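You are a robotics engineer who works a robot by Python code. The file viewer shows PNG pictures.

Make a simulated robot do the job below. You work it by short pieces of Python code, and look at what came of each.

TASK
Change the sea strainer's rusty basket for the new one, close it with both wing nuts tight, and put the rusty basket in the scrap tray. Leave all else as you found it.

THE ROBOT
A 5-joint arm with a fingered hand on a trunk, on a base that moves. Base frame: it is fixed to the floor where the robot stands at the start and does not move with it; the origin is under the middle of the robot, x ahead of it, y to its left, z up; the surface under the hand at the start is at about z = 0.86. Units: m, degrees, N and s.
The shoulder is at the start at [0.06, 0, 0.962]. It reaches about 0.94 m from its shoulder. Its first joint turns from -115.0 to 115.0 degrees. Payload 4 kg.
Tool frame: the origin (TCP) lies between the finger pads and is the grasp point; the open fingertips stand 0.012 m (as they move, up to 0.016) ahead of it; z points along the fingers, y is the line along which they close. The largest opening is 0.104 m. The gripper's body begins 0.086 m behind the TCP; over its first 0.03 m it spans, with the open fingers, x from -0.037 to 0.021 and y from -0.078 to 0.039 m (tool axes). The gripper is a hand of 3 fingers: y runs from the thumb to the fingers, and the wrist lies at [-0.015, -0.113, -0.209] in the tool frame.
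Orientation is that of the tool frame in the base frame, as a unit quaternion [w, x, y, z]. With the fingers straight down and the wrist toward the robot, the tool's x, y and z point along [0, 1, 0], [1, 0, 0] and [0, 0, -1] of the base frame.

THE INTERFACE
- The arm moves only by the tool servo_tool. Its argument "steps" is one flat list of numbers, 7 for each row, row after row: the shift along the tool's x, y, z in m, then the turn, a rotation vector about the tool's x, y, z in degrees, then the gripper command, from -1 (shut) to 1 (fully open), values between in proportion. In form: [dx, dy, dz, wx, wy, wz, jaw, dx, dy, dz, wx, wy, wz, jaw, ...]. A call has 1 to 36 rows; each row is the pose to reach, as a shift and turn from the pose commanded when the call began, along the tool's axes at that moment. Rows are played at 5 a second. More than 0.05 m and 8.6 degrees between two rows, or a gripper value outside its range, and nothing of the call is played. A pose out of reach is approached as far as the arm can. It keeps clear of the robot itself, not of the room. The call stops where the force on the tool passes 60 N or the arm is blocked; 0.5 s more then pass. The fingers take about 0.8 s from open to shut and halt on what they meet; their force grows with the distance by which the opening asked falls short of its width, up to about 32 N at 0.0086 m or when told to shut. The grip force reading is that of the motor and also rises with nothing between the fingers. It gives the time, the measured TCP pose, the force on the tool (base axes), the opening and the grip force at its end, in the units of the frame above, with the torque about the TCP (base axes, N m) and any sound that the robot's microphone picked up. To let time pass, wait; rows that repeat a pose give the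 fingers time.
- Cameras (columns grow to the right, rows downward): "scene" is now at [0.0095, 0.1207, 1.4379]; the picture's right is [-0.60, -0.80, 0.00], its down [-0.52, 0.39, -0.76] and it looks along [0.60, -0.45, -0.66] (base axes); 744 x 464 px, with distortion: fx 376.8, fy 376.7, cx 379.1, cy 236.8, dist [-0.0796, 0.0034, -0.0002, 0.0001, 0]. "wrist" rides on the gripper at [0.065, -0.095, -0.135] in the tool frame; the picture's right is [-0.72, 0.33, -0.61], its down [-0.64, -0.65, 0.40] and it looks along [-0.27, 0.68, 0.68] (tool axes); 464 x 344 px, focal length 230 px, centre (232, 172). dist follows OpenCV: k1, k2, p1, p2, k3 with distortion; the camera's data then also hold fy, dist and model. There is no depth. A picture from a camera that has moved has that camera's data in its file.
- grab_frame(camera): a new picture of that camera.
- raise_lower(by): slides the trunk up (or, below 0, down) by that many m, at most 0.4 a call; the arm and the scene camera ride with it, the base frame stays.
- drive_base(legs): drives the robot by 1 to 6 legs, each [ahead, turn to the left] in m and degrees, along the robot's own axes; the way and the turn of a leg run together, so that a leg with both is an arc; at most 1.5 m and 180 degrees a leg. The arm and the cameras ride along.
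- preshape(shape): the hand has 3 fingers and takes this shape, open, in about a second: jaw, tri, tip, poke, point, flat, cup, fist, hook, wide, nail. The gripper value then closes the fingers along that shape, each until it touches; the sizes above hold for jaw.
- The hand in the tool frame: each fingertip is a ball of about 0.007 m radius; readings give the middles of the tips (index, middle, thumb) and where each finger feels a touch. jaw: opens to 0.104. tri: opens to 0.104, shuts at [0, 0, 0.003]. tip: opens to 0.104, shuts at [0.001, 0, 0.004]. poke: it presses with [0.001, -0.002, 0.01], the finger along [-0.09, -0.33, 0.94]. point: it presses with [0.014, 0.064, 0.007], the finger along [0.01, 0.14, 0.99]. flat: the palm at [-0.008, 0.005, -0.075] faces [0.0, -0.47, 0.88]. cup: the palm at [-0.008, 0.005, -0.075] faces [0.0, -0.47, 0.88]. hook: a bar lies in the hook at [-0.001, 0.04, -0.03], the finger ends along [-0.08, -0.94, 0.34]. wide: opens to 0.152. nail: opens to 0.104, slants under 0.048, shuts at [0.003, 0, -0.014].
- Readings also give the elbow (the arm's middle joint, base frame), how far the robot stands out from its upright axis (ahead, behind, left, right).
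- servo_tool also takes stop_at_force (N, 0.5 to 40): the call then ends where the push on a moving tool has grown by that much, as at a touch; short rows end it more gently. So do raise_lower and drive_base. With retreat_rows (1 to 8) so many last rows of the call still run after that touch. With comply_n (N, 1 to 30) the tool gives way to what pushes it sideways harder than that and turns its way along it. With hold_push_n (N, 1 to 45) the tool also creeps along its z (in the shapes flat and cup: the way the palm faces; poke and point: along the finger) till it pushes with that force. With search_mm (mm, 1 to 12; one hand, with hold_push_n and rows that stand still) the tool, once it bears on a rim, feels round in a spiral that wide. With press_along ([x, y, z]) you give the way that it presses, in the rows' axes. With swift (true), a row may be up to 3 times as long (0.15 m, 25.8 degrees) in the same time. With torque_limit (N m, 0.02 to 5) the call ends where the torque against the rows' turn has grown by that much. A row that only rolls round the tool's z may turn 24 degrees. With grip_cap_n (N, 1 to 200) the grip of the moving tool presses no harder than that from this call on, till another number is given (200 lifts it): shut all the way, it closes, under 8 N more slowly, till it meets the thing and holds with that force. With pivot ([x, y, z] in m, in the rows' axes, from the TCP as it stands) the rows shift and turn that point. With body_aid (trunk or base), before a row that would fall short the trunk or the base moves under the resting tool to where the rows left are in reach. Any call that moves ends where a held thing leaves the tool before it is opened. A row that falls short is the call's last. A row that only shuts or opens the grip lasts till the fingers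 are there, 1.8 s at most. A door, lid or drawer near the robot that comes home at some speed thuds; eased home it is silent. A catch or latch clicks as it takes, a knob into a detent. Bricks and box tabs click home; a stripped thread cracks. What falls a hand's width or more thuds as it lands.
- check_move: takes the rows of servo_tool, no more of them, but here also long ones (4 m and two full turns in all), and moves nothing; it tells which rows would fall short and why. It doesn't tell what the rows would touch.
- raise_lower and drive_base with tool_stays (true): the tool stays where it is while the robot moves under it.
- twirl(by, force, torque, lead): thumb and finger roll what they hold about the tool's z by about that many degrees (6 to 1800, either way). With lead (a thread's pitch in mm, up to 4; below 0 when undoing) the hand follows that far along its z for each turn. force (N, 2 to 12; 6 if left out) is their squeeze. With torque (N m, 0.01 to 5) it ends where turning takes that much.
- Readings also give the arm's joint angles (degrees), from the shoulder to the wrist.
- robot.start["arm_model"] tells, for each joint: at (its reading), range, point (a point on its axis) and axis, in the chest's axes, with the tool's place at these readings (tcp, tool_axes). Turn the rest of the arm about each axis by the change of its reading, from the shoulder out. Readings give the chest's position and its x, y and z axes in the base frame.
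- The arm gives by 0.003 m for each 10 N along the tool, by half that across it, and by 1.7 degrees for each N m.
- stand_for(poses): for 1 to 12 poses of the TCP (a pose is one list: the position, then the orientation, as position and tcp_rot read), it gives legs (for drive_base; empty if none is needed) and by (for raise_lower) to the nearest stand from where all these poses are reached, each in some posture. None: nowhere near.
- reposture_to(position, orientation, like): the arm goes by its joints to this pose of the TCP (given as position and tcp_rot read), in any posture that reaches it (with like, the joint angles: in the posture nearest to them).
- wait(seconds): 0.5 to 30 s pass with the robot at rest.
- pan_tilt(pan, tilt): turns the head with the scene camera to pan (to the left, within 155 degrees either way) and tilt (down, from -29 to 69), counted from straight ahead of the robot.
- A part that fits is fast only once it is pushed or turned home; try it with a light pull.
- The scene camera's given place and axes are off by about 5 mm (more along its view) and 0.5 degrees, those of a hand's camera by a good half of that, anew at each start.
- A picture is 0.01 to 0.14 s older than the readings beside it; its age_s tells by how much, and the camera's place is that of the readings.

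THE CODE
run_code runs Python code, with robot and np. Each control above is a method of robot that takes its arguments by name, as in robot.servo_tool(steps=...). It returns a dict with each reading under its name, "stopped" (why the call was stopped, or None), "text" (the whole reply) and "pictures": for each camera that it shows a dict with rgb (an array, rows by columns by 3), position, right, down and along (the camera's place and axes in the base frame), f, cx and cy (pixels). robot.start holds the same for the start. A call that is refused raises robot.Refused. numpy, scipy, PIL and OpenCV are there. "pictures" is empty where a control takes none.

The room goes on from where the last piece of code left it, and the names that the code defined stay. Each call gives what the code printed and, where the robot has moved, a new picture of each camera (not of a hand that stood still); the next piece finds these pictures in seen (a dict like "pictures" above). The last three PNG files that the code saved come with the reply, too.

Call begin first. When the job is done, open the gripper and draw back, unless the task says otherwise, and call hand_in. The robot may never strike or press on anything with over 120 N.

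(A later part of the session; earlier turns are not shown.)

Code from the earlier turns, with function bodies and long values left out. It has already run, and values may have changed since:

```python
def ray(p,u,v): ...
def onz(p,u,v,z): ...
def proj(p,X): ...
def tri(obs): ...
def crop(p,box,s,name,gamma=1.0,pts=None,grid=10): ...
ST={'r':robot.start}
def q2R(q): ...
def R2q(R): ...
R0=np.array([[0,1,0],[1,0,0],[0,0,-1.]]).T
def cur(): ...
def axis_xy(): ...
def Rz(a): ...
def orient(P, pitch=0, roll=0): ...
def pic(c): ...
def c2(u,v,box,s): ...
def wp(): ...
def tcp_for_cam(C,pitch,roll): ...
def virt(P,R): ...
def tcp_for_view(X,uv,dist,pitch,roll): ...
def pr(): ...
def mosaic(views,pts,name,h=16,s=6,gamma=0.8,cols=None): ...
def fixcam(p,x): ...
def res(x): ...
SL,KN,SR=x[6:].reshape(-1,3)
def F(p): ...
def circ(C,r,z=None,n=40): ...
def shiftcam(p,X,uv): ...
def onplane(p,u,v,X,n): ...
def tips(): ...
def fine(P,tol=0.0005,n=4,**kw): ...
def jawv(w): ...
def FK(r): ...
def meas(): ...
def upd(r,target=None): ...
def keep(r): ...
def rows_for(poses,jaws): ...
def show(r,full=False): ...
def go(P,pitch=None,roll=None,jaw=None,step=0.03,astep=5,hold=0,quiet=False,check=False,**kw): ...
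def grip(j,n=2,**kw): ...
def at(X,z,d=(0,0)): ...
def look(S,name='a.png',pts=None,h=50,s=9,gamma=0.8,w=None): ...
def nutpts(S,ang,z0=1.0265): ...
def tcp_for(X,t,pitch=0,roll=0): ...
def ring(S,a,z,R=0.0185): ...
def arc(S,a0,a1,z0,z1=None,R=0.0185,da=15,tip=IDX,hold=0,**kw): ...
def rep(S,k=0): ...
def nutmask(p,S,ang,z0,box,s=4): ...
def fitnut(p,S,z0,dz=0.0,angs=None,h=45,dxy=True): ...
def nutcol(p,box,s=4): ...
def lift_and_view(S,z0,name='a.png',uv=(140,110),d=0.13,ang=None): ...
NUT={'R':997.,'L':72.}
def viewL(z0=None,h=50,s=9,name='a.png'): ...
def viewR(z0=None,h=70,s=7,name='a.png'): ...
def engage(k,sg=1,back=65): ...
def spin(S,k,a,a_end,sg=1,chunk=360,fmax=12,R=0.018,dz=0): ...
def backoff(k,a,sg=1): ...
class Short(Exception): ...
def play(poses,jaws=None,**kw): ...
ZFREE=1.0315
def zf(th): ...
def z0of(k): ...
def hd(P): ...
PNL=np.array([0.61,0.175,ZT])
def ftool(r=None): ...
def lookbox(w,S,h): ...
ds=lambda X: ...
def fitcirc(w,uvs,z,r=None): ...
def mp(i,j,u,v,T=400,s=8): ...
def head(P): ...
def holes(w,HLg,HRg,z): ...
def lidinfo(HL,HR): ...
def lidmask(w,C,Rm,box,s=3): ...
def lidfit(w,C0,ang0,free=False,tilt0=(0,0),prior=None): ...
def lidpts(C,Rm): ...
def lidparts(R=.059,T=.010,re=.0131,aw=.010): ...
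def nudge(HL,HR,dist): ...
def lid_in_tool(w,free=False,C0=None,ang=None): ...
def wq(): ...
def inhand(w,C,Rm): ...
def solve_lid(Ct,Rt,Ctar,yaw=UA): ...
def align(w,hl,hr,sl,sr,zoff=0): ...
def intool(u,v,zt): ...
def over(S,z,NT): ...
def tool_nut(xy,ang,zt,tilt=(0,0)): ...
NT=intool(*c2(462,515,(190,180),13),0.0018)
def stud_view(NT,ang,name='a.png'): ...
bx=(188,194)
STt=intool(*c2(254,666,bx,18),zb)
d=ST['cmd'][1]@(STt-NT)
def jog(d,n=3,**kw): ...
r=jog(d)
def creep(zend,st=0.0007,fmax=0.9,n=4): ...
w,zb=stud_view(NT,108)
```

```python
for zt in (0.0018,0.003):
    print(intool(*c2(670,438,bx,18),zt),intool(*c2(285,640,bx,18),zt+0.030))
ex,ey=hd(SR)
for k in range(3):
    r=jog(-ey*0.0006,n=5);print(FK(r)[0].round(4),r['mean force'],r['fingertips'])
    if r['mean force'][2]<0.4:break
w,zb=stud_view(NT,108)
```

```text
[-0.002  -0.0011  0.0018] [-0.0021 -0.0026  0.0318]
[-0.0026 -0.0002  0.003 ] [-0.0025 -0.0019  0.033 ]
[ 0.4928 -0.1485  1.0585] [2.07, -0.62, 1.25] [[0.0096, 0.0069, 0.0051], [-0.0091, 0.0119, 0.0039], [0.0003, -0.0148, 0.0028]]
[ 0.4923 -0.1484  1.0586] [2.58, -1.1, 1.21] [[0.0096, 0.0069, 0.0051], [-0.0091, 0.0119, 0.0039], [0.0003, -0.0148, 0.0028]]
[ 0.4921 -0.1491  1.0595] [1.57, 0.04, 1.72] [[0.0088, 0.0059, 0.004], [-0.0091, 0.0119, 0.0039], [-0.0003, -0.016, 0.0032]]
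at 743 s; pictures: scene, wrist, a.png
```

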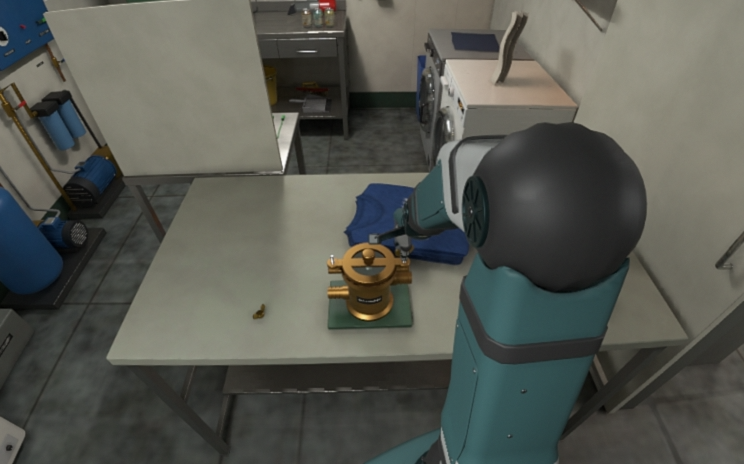

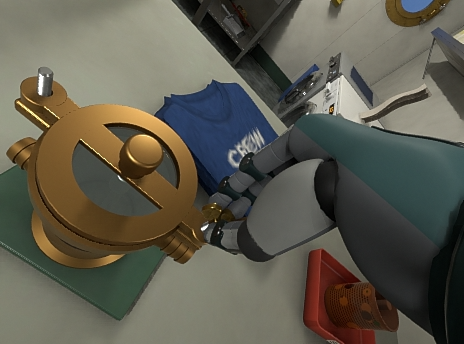

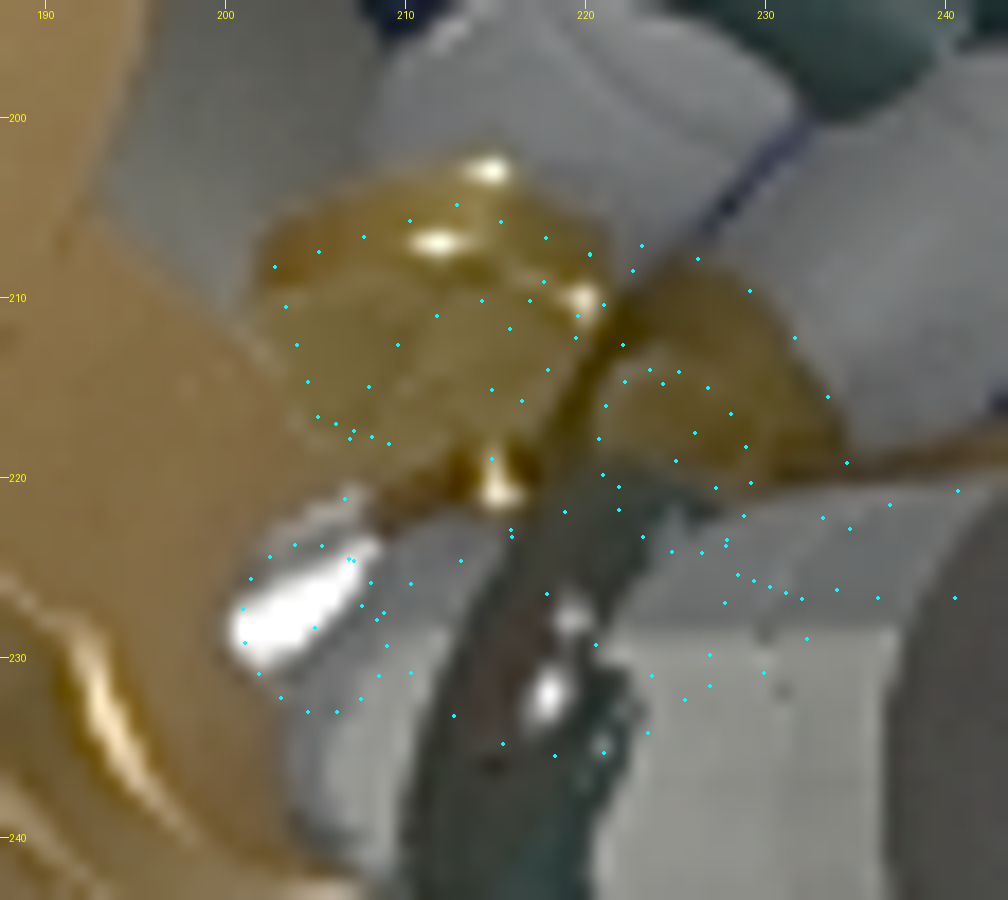

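```python
for k in range(6):
    r=jog(ey*0.0006,n=6);print(FK(r)[0].round(4),ftool(r).round(2),r['fingertips'])
    if r['mean force'][2]<0.3:break
w,zb=stud_view(NT,108)
```

```text
[ 0.4918 -0.1491  1.0587] [ 0.62  0.73 -2.31] [[0.0088, 0.0059, 0.004], [-0.0091, 0.0119, 0.0039], [-0.0003, -0.016, 0.0032]]
[ 0.4918 -0.1491  1.0587] [ 0.14  1.07 -2.1 ] [[0.0088, 0.0059, 0.004], [-0.0091, 0.0119, 0.0039], [-0.0003, -0.016, 0.0032]]
[ 0.4918 -0.1506  1.0578] [ 0.48 -0.49 -3.01] [[0.0088, 0.0059, 0.004], [-0.009, 0.0103, 0.003], [-0.0003, -0.016, 0.0032]]
[ 0.4919 -0.1506  1.0578] [ 0.2  -0.2  -2.67] [[0.0088, 0.0059, 0.004], [-0.009, 0.0103, 0.003], [-0.0003, -0.016, 0.0032]]
[ 0.493  -0.1511  1.0589] [ 0.42 -0.81 -1.46] [[0.0088, 0.0059, 0.004], [-0.0086, 0.0112, 0.0039], [-0.0003, -0.016, 0.0032]]
[ 0.4941 -0.1515  1.0574] [0.19 0.2  0.28] [[0.0088, 0.0059, 0.004], [-0.0086, 0.0112, 0.0039], [-0.0003, -0.016, 0.0032]]
at 751 s; pictures: scene, wrist, a.png
```

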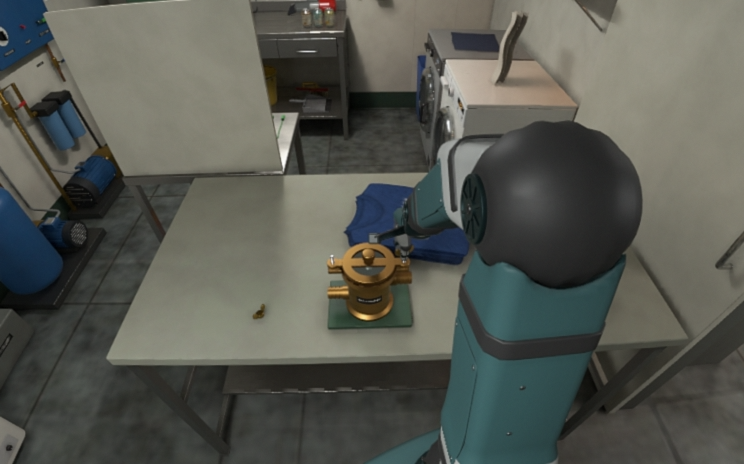

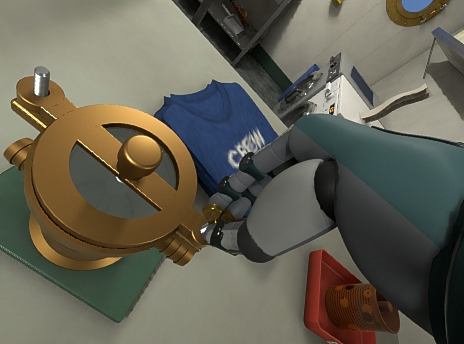

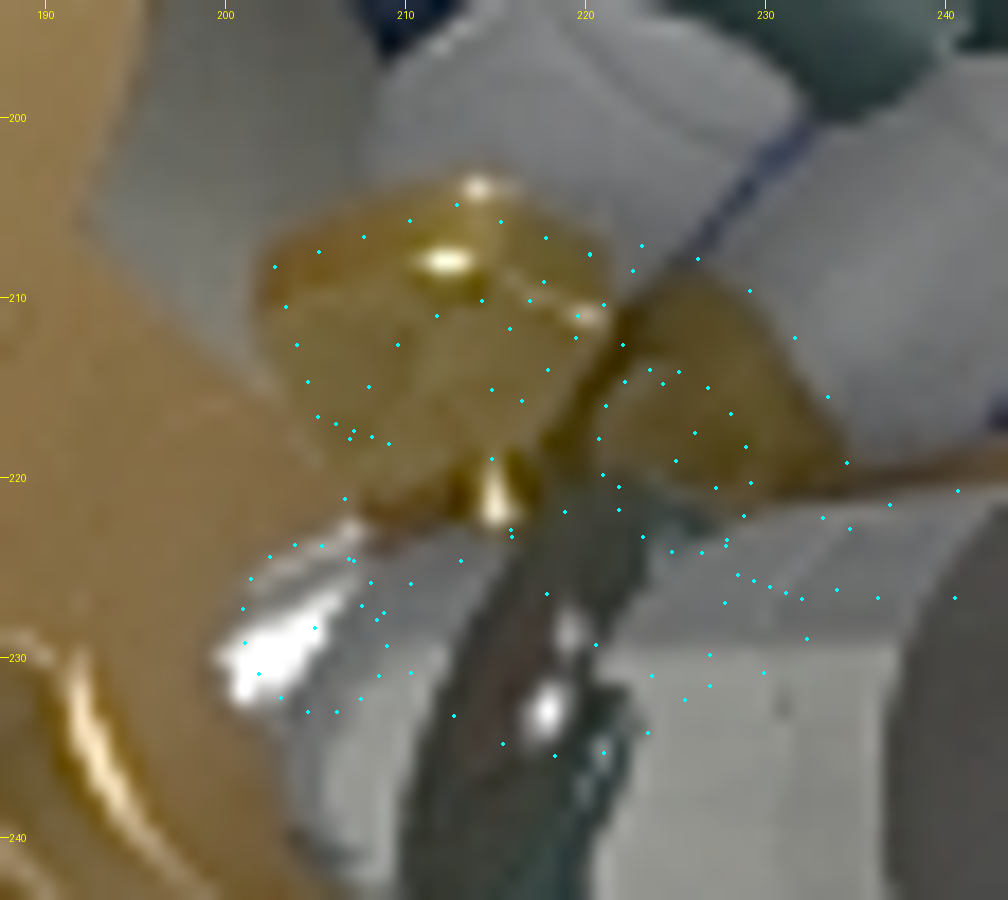

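```python
def slide(zend,st=0.001,fmax=2.0):
    f=np.zeros(3)
    while ST['cmd'][0][2]>zend:
        lat=np.array([f[0],f[1],0]);lat=lat*0.0003 if np.linalg.norm(lat)>0.6 else lat*0
        dz=st if f[2]<1.0 else st*0.5
        r=jog(np.array([0,0,-dz])+lat,n=4);f=np.array(r['mean force'])
        print(ST['cmd'][0][2].round(4),FK(r)[0].round(4),ftool(r).round(2))
        if r['stopped'] or f[2]>fmax: return False
    return True
ok=slide(1.0405)
w,zb=stud_view(NT,108)
```

```text
1.0561 [ 0.4941 -0.1515  1.0574] [-0.02  0.39  0.49]
1.0551 [ 0.4938 -0.1514  1.0564] [-0.    0.1   0.46]
1.0541 [ 0.4941 -0.1515  1.0552] [-0.04  0.1   0.17]
1.0531 [ 0.4937 -0.1513  1.0533] [-0.22  0.36  0.47]
1.0521 [ 0.4942 -0.1515  1.0529] [0.08 0.1  0.29]
1.0511 [ 0.4942 -0.1515  1.0529] [-0.71  0.42  0.09]
1.0501 [ 0.4941 -0.1515  1.0513] [-0.59  0.33  0.68]
1.0491 [ 0.4949 -0.1518  1.0499] [-0.43 -0.31  0.53]
1.0481 [ 0.4946 -0.1517  1.0495] [-0.01 -0.07  0.58]
1.0471 [ 0.4945 -0.1516  1.0478] [-0.55  0.24 -0.05]
1.0461 [ 0.4945 -0.1518  1.0472] [-0.66 -0.06 -0.1 ]
1.0451 [ 0.4942 -0.1515  1.0454] [-0.73  0.02  0.07]
1.0441 [ 0.4935 -0.1522  1.0443] [-0.57 -0.09  0.14]
1.0431 [ 0.494  -0.1525  1.0439] [-0.35  0.05  0.99]
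1.0421 [ 0.4943 -0.1518  1.0433] [-0.94 -0.07  0.28]
1.0411 [ 0.4944 -0.1517  1.0428] [-1.02 -0.18 -2.45]
at 765 s; pictures: scene, wrist, a.png
```

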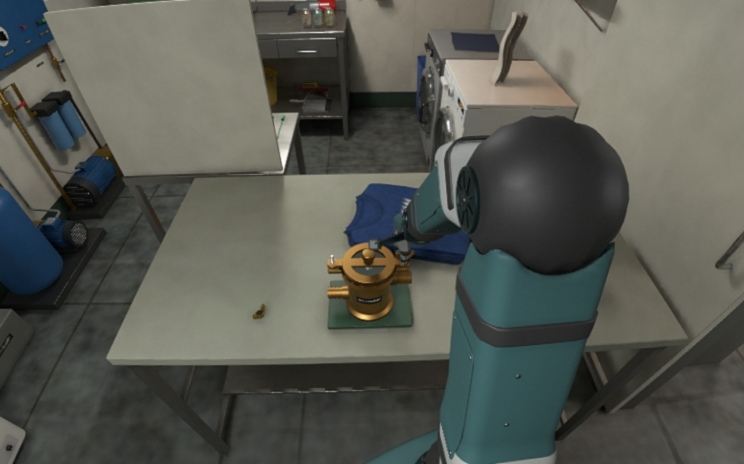

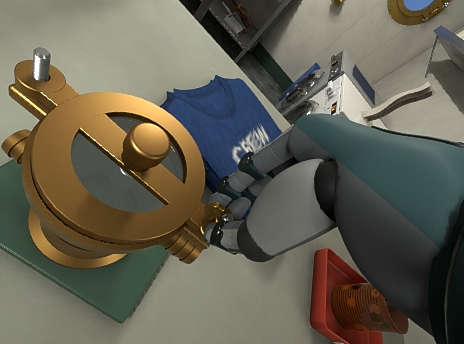

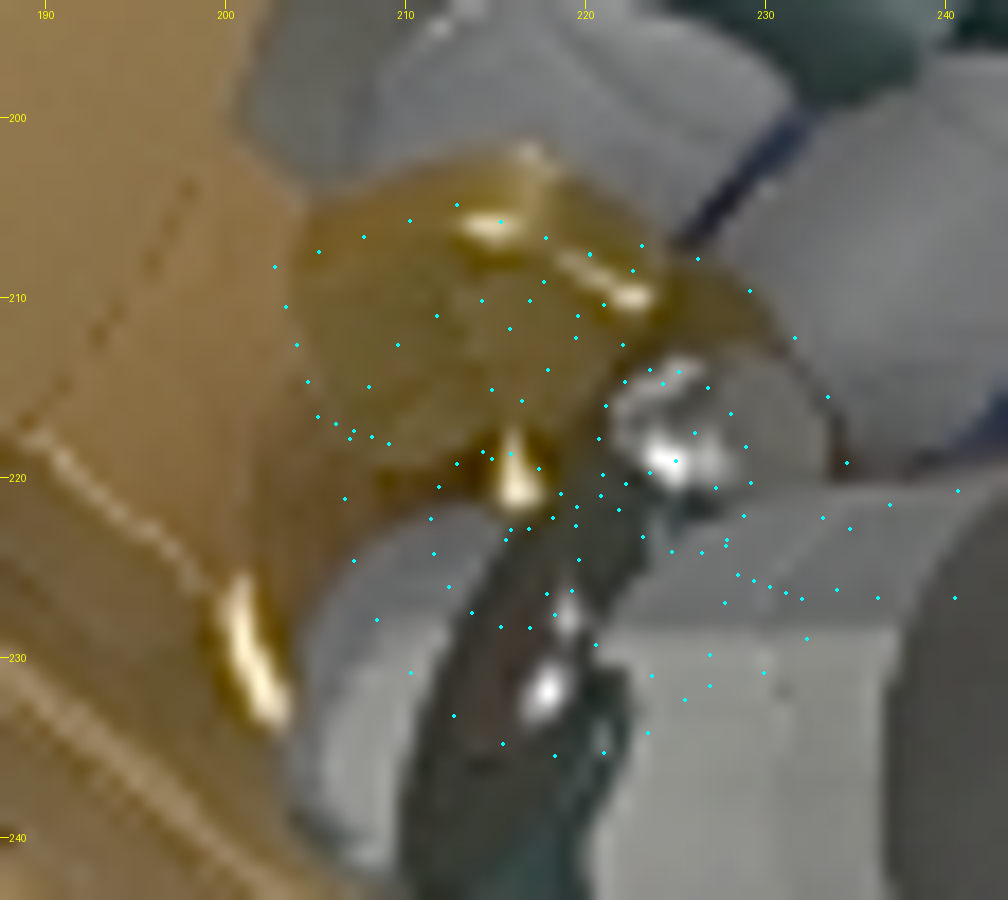

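```python
r=grip(jawv(0.036),n=3)
r=go(at(ST['cmd'][0],1.10),step=0.008,quiet=True,stop_at_force=3)
r=keep(robot.preshape(shape='point'));ST['jaw']=1.
NUT['R']=1600
w,an=viewR(z0=ZFREE);print(ST['r']['joint angles'])
```

```text
stopped: None clock=766.6 position=[0.4944, -0.1503, 1.0418] ft_force=[-0.2, 0.1, 0.0] torque=[-0.03, -0.04, -0.01] grip_width=0.0354 gripper_force=0.0
    {'mean force': [0.2, -0.23, 0.85]}
R (np.float64(80.0), 2929, array([ 2.5 , -0.25]))
[32.7, 12.2, 0.0, 133.6, 0.0, -2.7, -0.2]
at 774 s; pictures: scene, wrist, a.png
```

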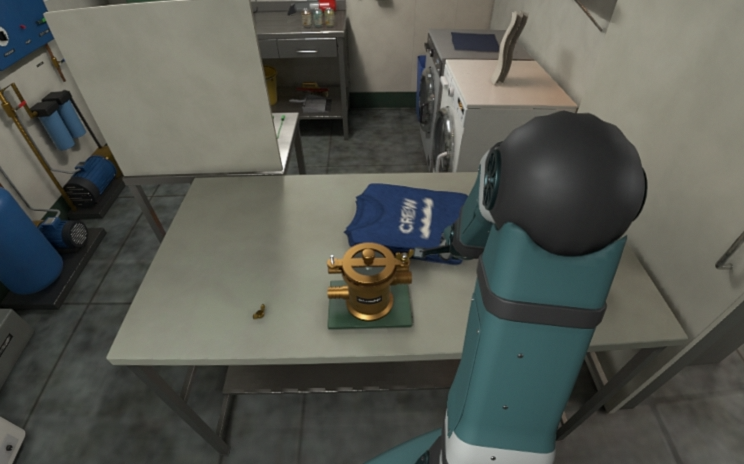

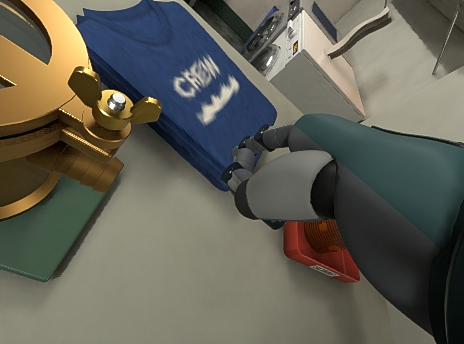

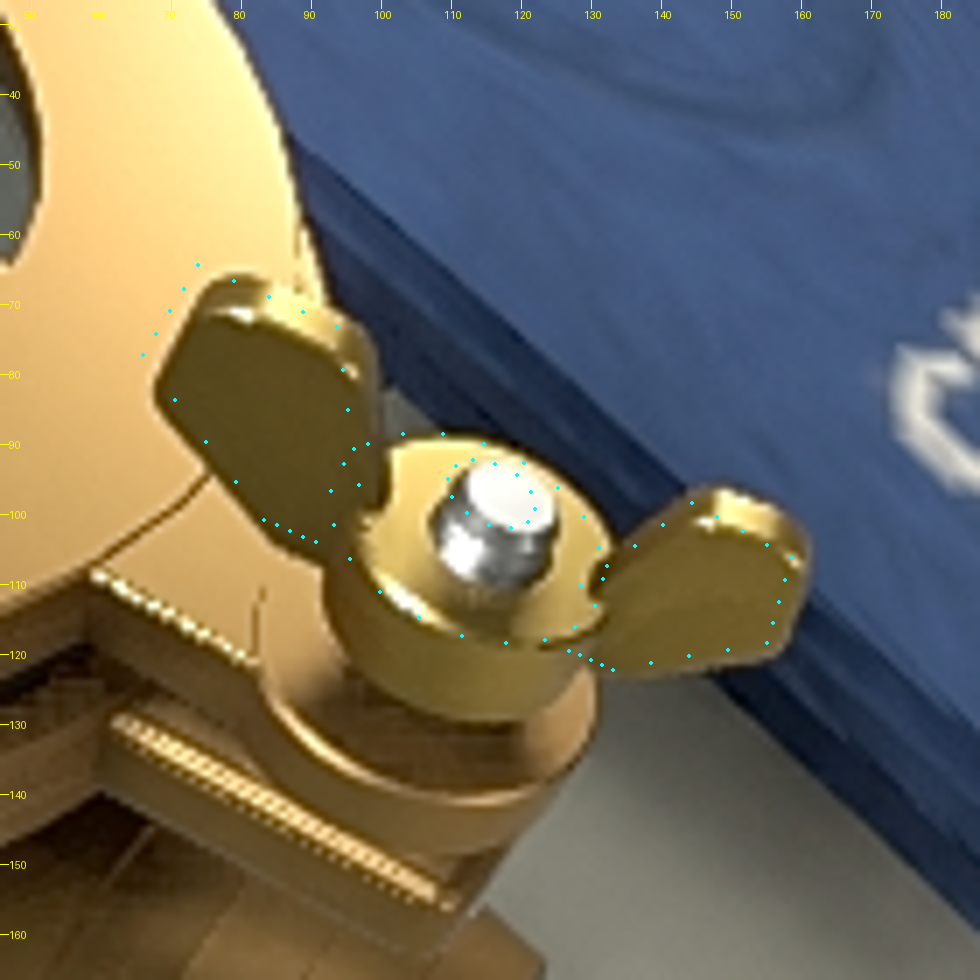

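```python
r=go(at(ST['cmd'][0],1.15),quiet=True)
r=upd(robot.raise_lower(by=-0.055))
NUT['R']=1520.
a=engage('R',sg=-1);print(ST['r']['joint angles'])
for i in range(10):
    a=spin(SR,'R',a,a-60,sg=-1,fmax=8)
    if a is None: break
print(NUT)
```

```text
tip ang 149 R 18.1 z 1.0491 F [-0.3 -0.1  0.2] tip_t [0.0131, 0.0624, 0.0002]  
[21.3, -12.1, 0.0, 141.6, 0.0, 13.7, 0.1]
1525 tip ang 90 R 19.4 z 1.0462 F [-3.3  1.1 -0.6] tip_t [0.0134, 0.0609, 0.0015] | touch ang 67 r 15.2 z 1.0487 Tq -0.053  
1465 tip ang 24 R 23.4 z 1.0478 F [2.6 0.3 1.4] tip_t [0.0153, 0.0658, -0.0011] | touch ang 23 r 20.0 z 1.0486 Tq 0.015  
1405 tip ang -28 R 17.5 z 1.0481 F [-0.1  0.6 -0.3] tip_t [0.0144, 0.0627, -0.0003]  
1345 tip ang -93 R 17.7 z 1.0463 F [ 0.1 -0.1 -0.1] tip_t [0.0144, 0.0627, -0.0003]  
1285 tip ang -144 R 17.1 z 1.0463 F [ 1.5 -2.5  0.7] tip_t [0.0141, 0.0641, 0.0002] | touch ang -165 r 17.1 z 1.0525 Tq -0.048  
1225 tip ang 156 R 19.4 z 1.0434 F [-2.2 -1.9  0.1] tip_t [0.0125, 0.0604, 0.0011] | touch ang 133 r 14.9 z 1.0466 Tq -0.043  
1165 tip ang 91 R 19.1 z 1.0450 F [-2.7  0.5 -0.2] tip_t [0.0137, 0.0609, -0.0001] | touch ang 66 r 15.0 z 1.0482 Tq -0.040  
1105 tip ang 18 R 21.1 z 1.0459 F [-1.   1.7 -0.1] tip_t [0.0131, 0.065, -0.0012] | touch ang 7 r 20.9 z 1.0474 Tq -0.038  
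1045 tip ang -30 R 17.1 z 1.0448 F [ 2.   2.2 -0.5] tip_t [0.0134, 0.063, -0.0004] | touch ang -44 r 15.0 z 1.0505 Tq -0.045  
985 tip ang -84 R 18.6 z 1.0473 F [2.3 0.1 0.7] tip_t [0.0128, 0.0644, -0.0005] | touch ang -102 r 16.3 z 1.0538 Tq -0.036  
{'R': 958.0, 'L': 2264}
at 796 s; pictures: scene, wrist
```

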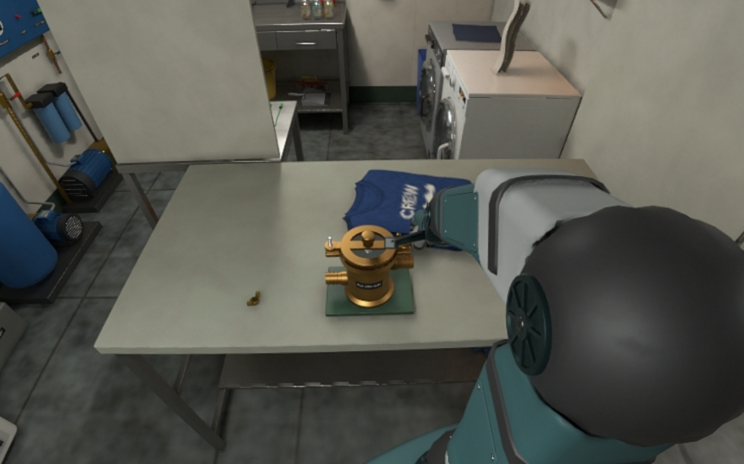

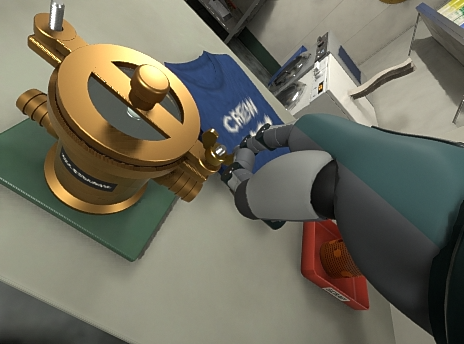

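```python
import inspect
a=spin(SR,'R',a,a-720,sg=-1,chunk=120,fmax=8,R=0.0172,dz=0.0006)
print(a,NUT)
```

```text
865 tip ang 157 R 18.3 z 1.0427 F [-1.7 -2.1  0.5] tip_t [0.0133, 0.0613, 0.0015] | touch ang 138 r 13.4 z 1.0462 Tq -0.036  
745 tip ang 31 R 21.4 z 1.0442 F [-1.9  2.5  0.2] tip_t [0.0148, 0.0642, -0.0002] | touch ang 14 r 20.0 z 1.0451 Tq -0.058  
625 tip ang -93 R 19.9 z 1.0447 F [3.8 0.  1.3] tip_t [0.0124, 0.0638, 0.0001] | touch ang -109 r 18.9 z 1.0522 Tq -0.068  
505 tip ang 148 R 17.9 z 1.0427 F [-2.7 -1.8 -0.5] tip_t [0.0141, 0.0615, 0.0011] | touch ang 123 r 13.8 z 1.0461 Tq -0.045  
385 tip ang 25 R 19.4 z 1.0444 F [-1.3  2.  -1.2] tip_t [0.0148, 0.0642, -0.0006] | touch ang 10 r 18.1 z 1.0461 Tq -0.040  
265 tip ang -93 R 19.1 z 1.0431 F [3.  0.1 1.2] tip_t [0.0119, 0.0631, -0.0008] | touch ang -111 r 16.3 z 1.0484 Tq -0.045  
265.0 {'R': 238.0, 'L': 2264}
at 809 s; pictures: scene, wrist
```

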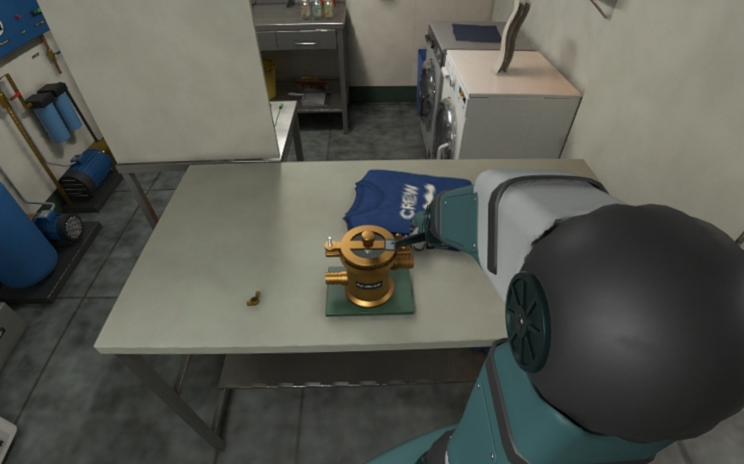

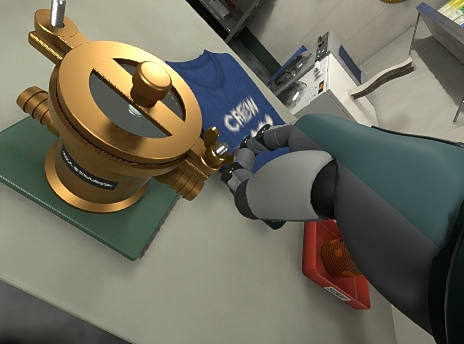

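```python
NUT['R']=238+180
backoff('R',a,sg=-1)
w,f=viewR()
print(f,z0of('R'))
```

```text
R (np.float64(52.0), 1294, array([ 2.  , -0.75]))
52.0 1.0277013888888888
at 815 s; pictures: scene, wrist, a.png
```

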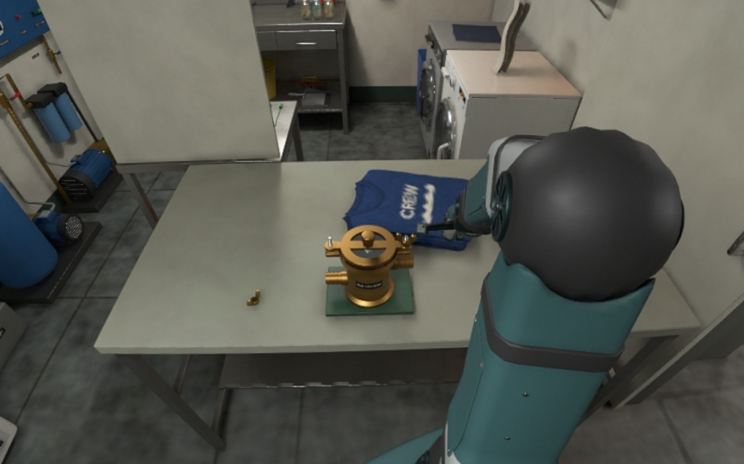

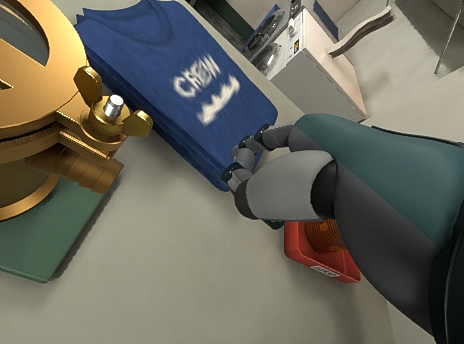

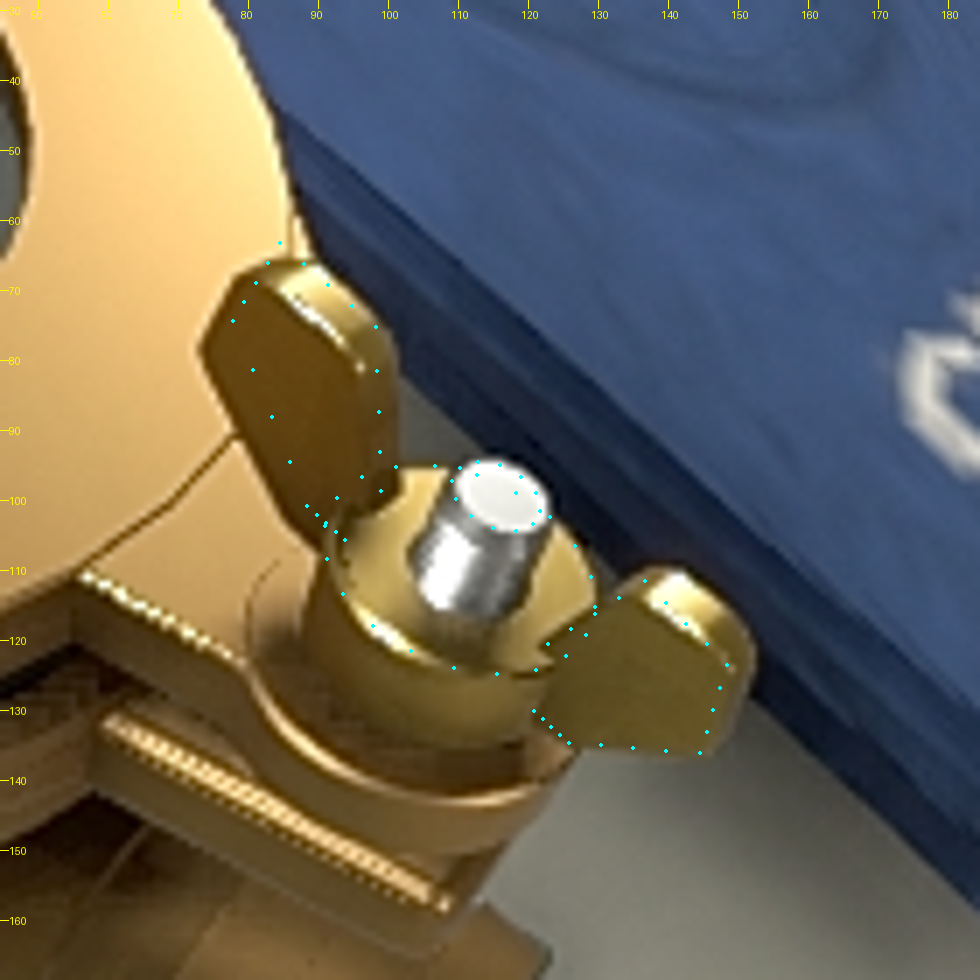

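```python
NUT['R']=412
print(PNL, ST['cmd'][0])
r=go(at(ST['cmd'][0],1.13),step=0.015,quiet=True)
r=keep(robot.preshape(shape='tip'));ST['jaw']=1.
r=go(at([0.55,0.08],1.13),quiet=True,jaw=jawv(0.04))
r=go(at(PNL,1.10),quiet=True)
r=go(at(PNL,0.93),step=0.02,hold=2)
w=wq()
look(np.array([PNL[0],PNL[1],0.862]),'a.png',h=50,s=9,w=w) if False else None
u,v=proj(w,at(PNL,0.872))[0];print(u,v)
crop(w,(int(u)-60,int(v)-60,int(u)+60,int(v)+60),8,'a.png',0.8,pts=nutpts(np.array([PNL[0],PNL[1],0]),127,0.862))
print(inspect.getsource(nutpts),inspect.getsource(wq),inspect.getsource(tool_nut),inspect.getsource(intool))
```

```text
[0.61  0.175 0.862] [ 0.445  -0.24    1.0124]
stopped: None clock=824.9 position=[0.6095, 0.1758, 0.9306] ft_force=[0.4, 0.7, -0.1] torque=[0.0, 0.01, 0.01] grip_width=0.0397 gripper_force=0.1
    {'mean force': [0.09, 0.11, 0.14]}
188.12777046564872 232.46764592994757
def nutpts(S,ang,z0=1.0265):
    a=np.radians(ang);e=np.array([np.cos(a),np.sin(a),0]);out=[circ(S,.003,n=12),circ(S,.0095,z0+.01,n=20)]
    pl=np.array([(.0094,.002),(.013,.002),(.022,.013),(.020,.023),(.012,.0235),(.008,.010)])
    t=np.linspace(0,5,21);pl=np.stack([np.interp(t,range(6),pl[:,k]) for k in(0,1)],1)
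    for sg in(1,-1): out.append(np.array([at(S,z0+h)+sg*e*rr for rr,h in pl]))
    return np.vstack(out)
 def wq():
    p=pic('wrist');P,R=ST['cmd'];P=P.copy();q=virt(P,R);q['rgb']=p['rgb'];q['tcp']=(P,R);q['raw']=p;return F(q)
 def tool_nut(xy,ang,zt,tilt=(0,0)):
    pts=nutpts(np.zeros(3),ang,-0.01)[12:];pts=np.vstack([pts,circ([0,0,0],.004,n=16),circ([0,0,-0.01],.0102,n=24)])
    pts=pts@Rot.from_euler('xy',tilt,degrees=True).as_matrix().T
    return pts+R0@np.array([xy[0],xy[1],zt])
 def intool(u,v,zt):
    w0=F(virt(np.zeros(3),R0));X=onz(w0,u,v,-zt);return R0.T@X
at 825 s; pictures: scene, wrist, a.png
```

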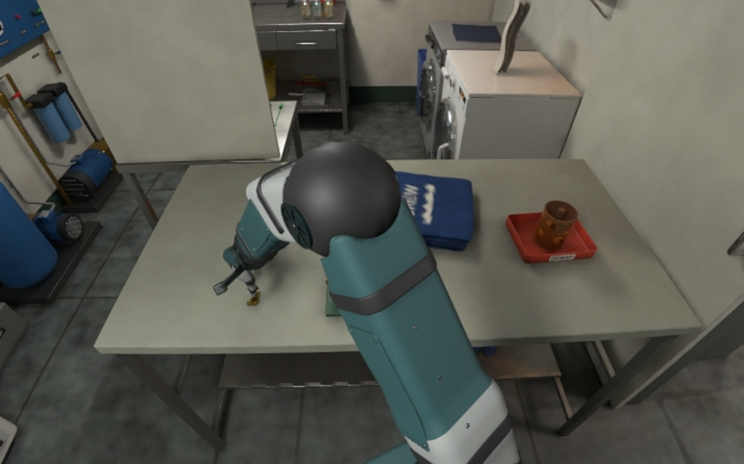

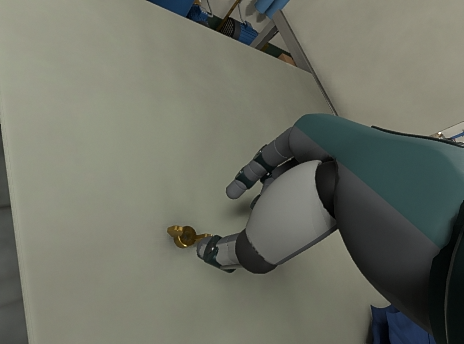

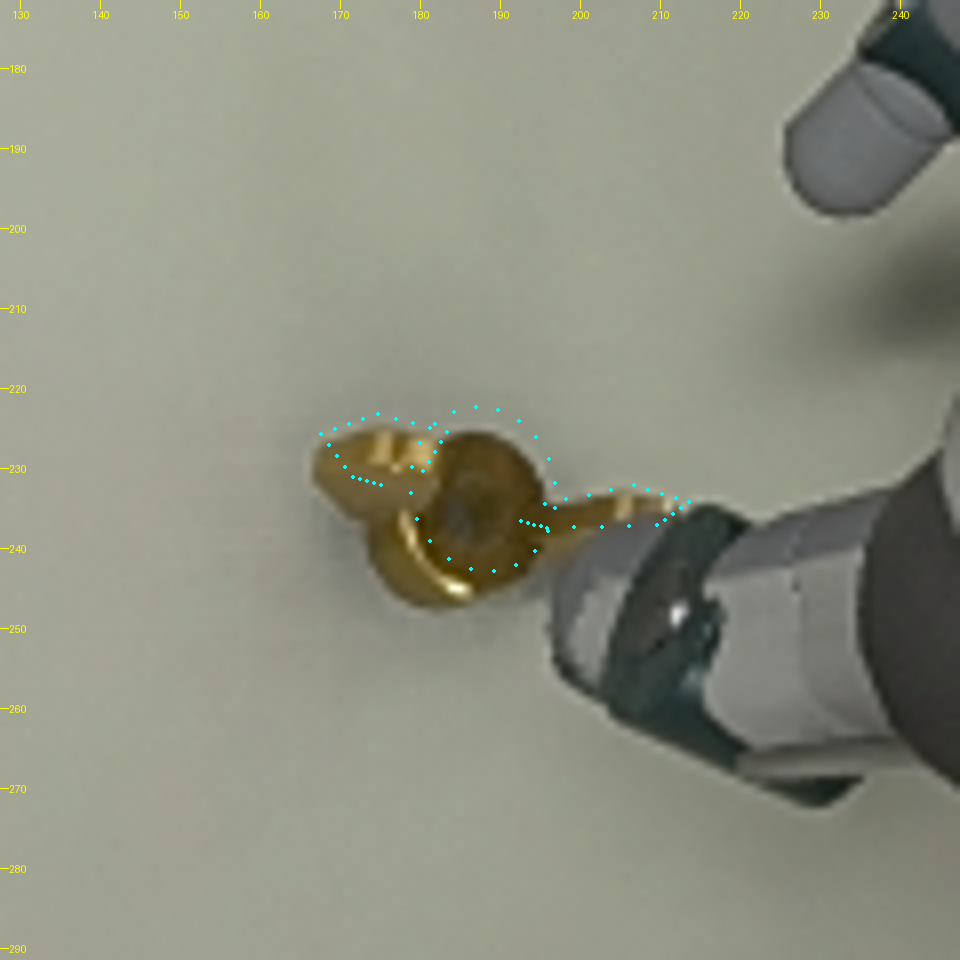

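```python
X=onz(w,186.3,235.4,0.872);print(X)
r=go(at(X,0.900),step=0.012,hold=3)
w=wq()
u,v=proj(w,at(X,0.872))[0];print(u,v)
crop(w,(int(u)-40,int(v)-40,int(u)+40,int(v)+40),12,'a.png',0.7,pts=nutpts(np.array([X[0],X[1],0]),127,0.862))
print(hd(X), r['fingertips'])
```

```text
[0.6067 0.1742 0.872 ]
stopped: None clock=826.2 position=[0.6067, 0.1754, 0.8995] ft_force=[-0.8, 0.1, -0.2] torque=[-0.01, 0.02, 0.01] grip_width=0.0397 gripper_force=0.0
    {'mean force': [0.05, -0.03, -0.09]}
205.38790180064913 224.25285363232618
(array([-0.2809,  0.9597,  0.    ]), array([0.9597, 0.2809, 0.    ])) [[0.0001, 0.027, 0.0044], [-0.0087, -0.0043, -0.0474], [-0.0004, -0.0271, 0.0031]]
at 826 s; pictures: scene, wrist, a.png
```

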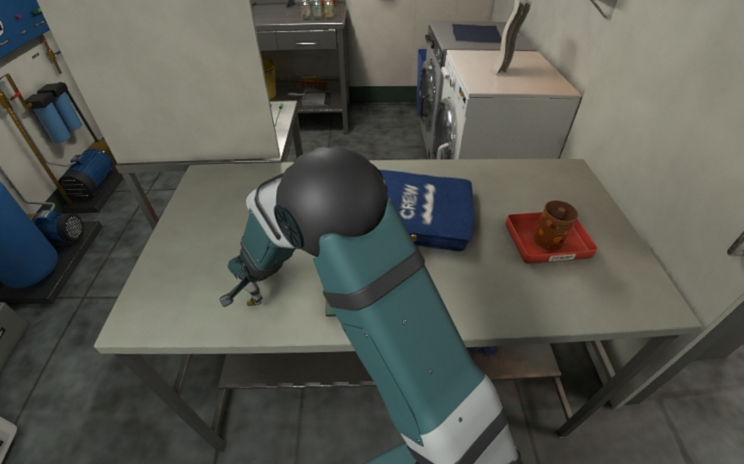

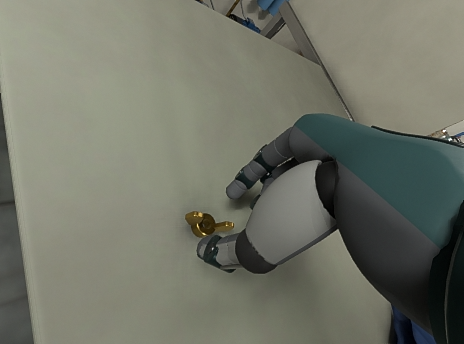

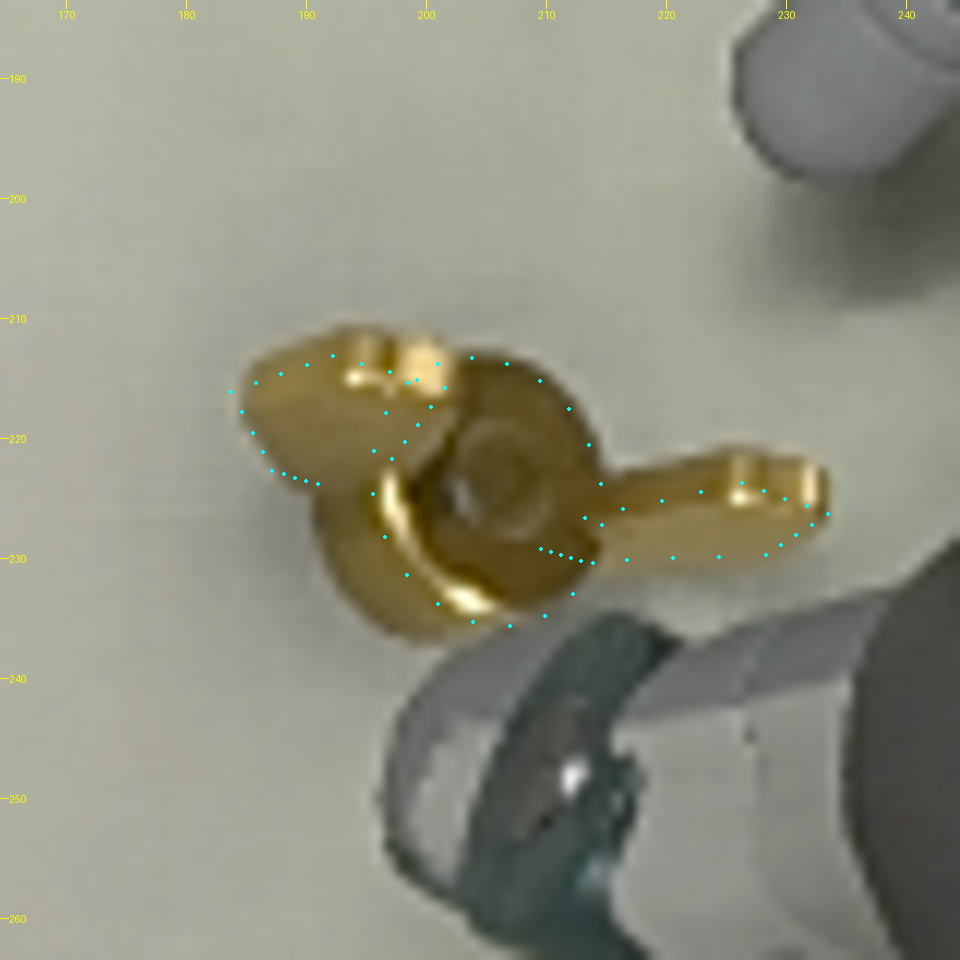

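```python
X=onz(w,205.4,223.4,0.872);print(X)
r=go(at(X,0.880),step=0.006,hold=1,stop_at_force=4)
r=go(at(X,0.8735),step=0.002,hold=3,stop_at_force=4)
w=wq()
u,v=proj(w,at(X,0.872))[0];print(u,v)
crop(w,(int(u)-40,int(v)-40,int(u)+40,int(v)+40),12,'a.png',0.7,pts=nutpts(np.array([X[0],X[1],0]),127,0.862))
print(r['fingertips'],r.get('touch'))
```

```text
[0.6072 0.1747 0.872 ]
stopped: None clock=827.6 position=[0.6072, 0.1749, 0.88] ft_force=[0.5, -0.8, -1.1] torque=[0.0, -0.03, 0.01] grip_width=0.0397 gripper_force=0.0
stopped: None clock=829.2 position=[0.6077, 0.1755, 0.8743] ft_force=[-0.1, 0.1, -0.1] torque=[0.02, -0.02, 0.02] grip_width=0.0397 gripper_force=0.1
    {'mean force': [0.4, -0.12, 0.18]}
223.40154140924363 215.43038098874504
[[0.0001, 0.027, 0.0044], [-0.0087, -0.0043, -0.0474], [-0.0004, -0.0271, 0.0031]] None
at 829 s; pictures: scene, wrist, a.png
```

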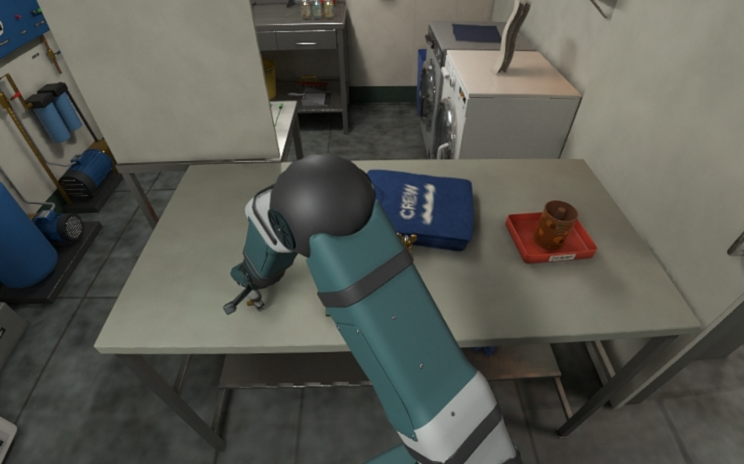

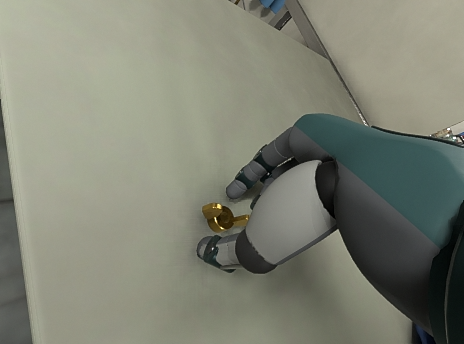

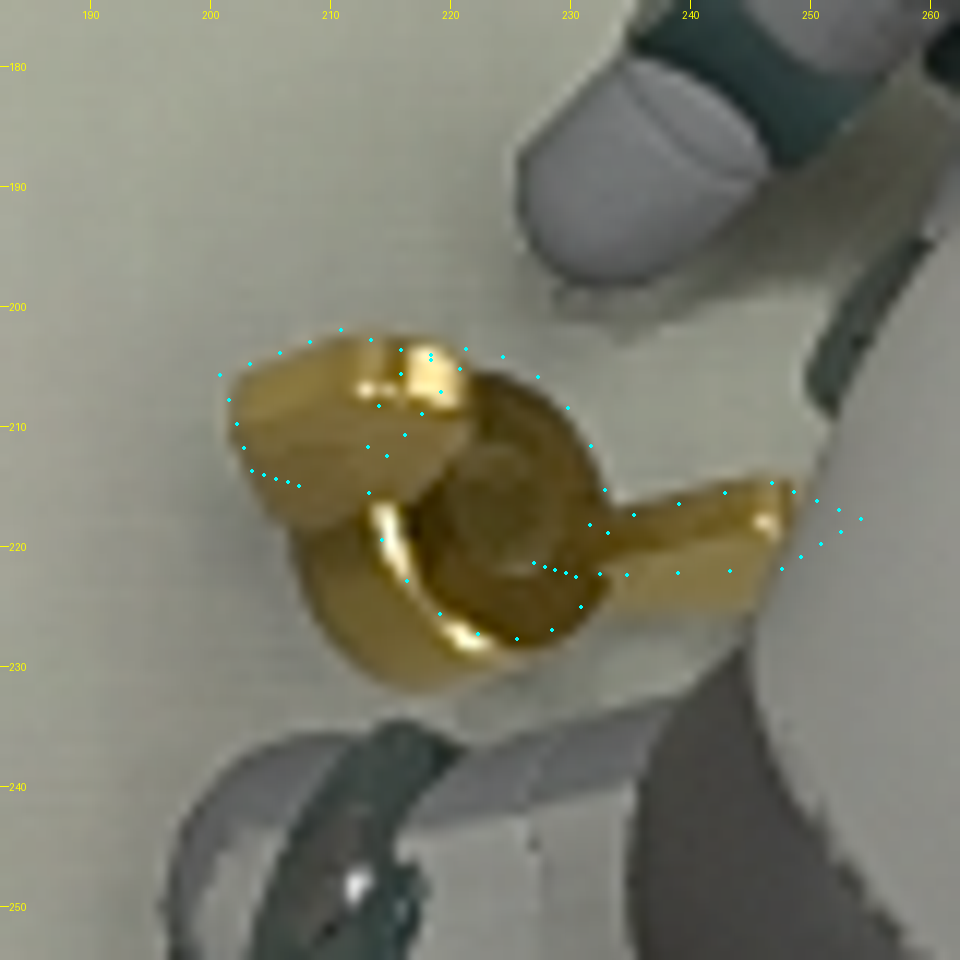

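```python
r=grip(jawv(0.024),n=3)
cm=ST['cmd']
r=robot.twirl(by=20,force=3);print(r['text'])
keep(r)
w=wq()
crop(w,(184,176,264,256),12,'a.png',0.7,pts=nutpts(np.array([X[0],X[1],0]),107,0.862))
```

```text
stopped: None clock=830.6 position=[0.6077, 0.1755, 0.8744] ft_force=[0.5, 0.4, -0.1] torque=[0.0, 0.0, 0.01] grip_width=0.0253 gripper_force=0.1
    {'mean force': [0.06, -0.1, 0.19]}
clock: 837.9
position: [0.6077, 0.1755, 0.8744]
tcp_rot: [0.001, 0.6, 0.8, 0.0]
ft_force: [-0.6, 1.4, 0.3]
mean force: [0.08, 0.27, 0.07]
torque: [0.01, 0.02, -0.05]
grip_width: 0.0208
gripper_force: 0.1
shape: tip
fingertips: [[0.0058, 0.0172, 0.0044], [-0.0095, -0.0035, -0.0464], [-0.006, -0.0187, 0.0034]]
joint angles: [-17.5, 37.7, 0.0, 109.5, 0.0, -4.3, 0.1]
elbow: [0.2874, 0.0668, 1.3602]
trunk travel left (down, up): [-0.628, 0.362]
robot x, y, heading: [0.0012, -0.0043, -1.3]
stands out: [0.65, 0.286, 0.326, 0.326]
chest position: [0.0007, -0.0001, 1.1145]
chest axes: [[0.9998, -0.0196, 0.0], [0.0196, 0.9998, -0.0001], [0.0, 0.0001, 1.0]]
head pan, tilt: [-25.0, 45.0]
fingers rolled: 24.0
strokes: 2
at 838 s; pictures: scene, wrist, a.png
```

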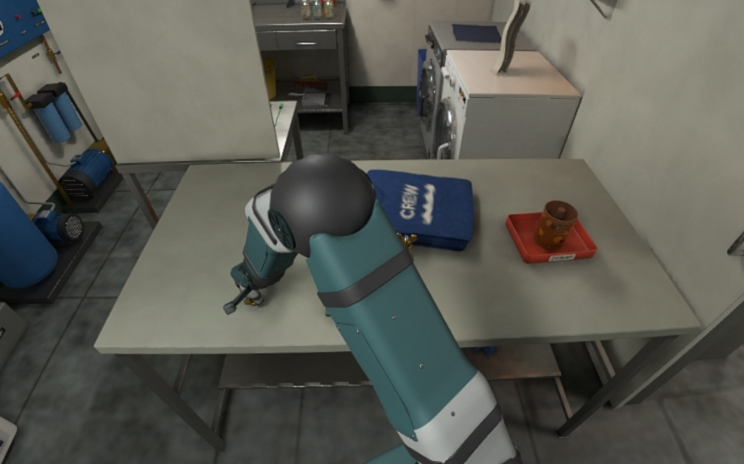

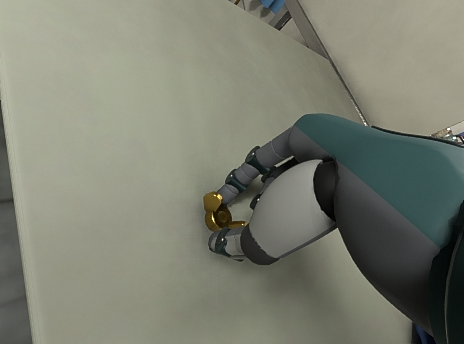

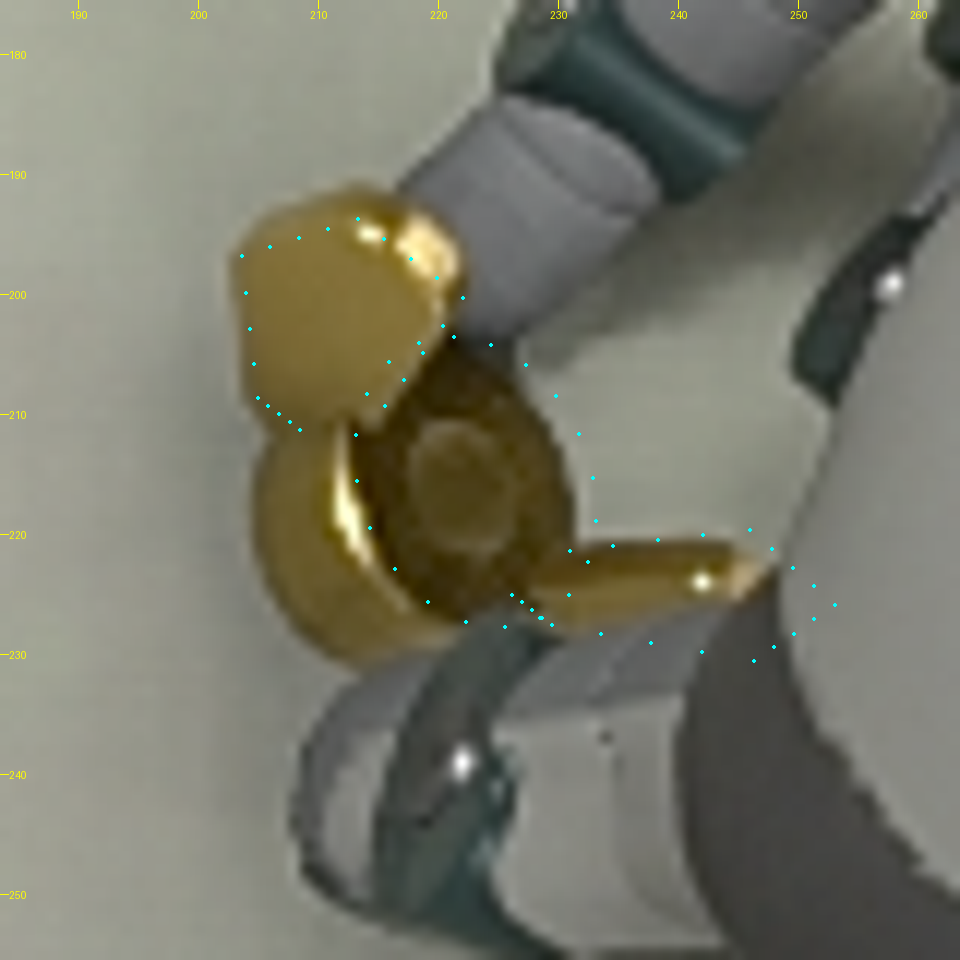

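```python
r=grip(jawv(0.04),n=4)
r=go(at(X,0.910),step=0.008,hold=1,quiet=True)
r=keep(robot.preshape(shape='tri'));ST['jaw']=1.
r=grip(jawv(0.04),n=4)
r=go(at(X,0.890),step=0.008,hold=3,quiet=True)
w=wq()
print(r['fingertips'])
f=fitnut(w,np.array([X[0],X[1],0]),0.862);print(f)
u,v=proj(w,at(X,0.872))[0];print(u,v)
crop(w,(int(u)-40,int(v)-40,int(u)+40,int(v)+40),12,'a.png',0.7,pts=nutpts(np.array([X[0],X[1],0]),f[0],0.862))
```

```text
stopped: None clock=839.2 position=[0.6077, 0.1755, 0.8744] ft_force=[0.8, -0.3, -1.0] torque=[0.01, -0.03, 0.01] grip_width=0.0384 gripper_force=0.1
    {'mean force': [0.19, -0.01, -0.15]}
stopped: None clock=843.6 position=[0.6076, 0.1753, 0.9105] ft_force=[0.1, 0.1, 0.7] torque=[0.0, 0.02, 0.01] grip_width=0.0406 gripper_force=0.1
    {'mean force': [0.09, 0.11, -0.06]}
[[0.0076, 0.0274, 0.0047], [-0.0084, 0.0267, 0.0031], [0.0002, -0.0279, 0.003]]
(np.float64(100.0), 1123, array([-1.5 ,  0.25]))
211.7109214653787 221.4806577635646
at 845 s; pictures: scene, wrist, a.png
```

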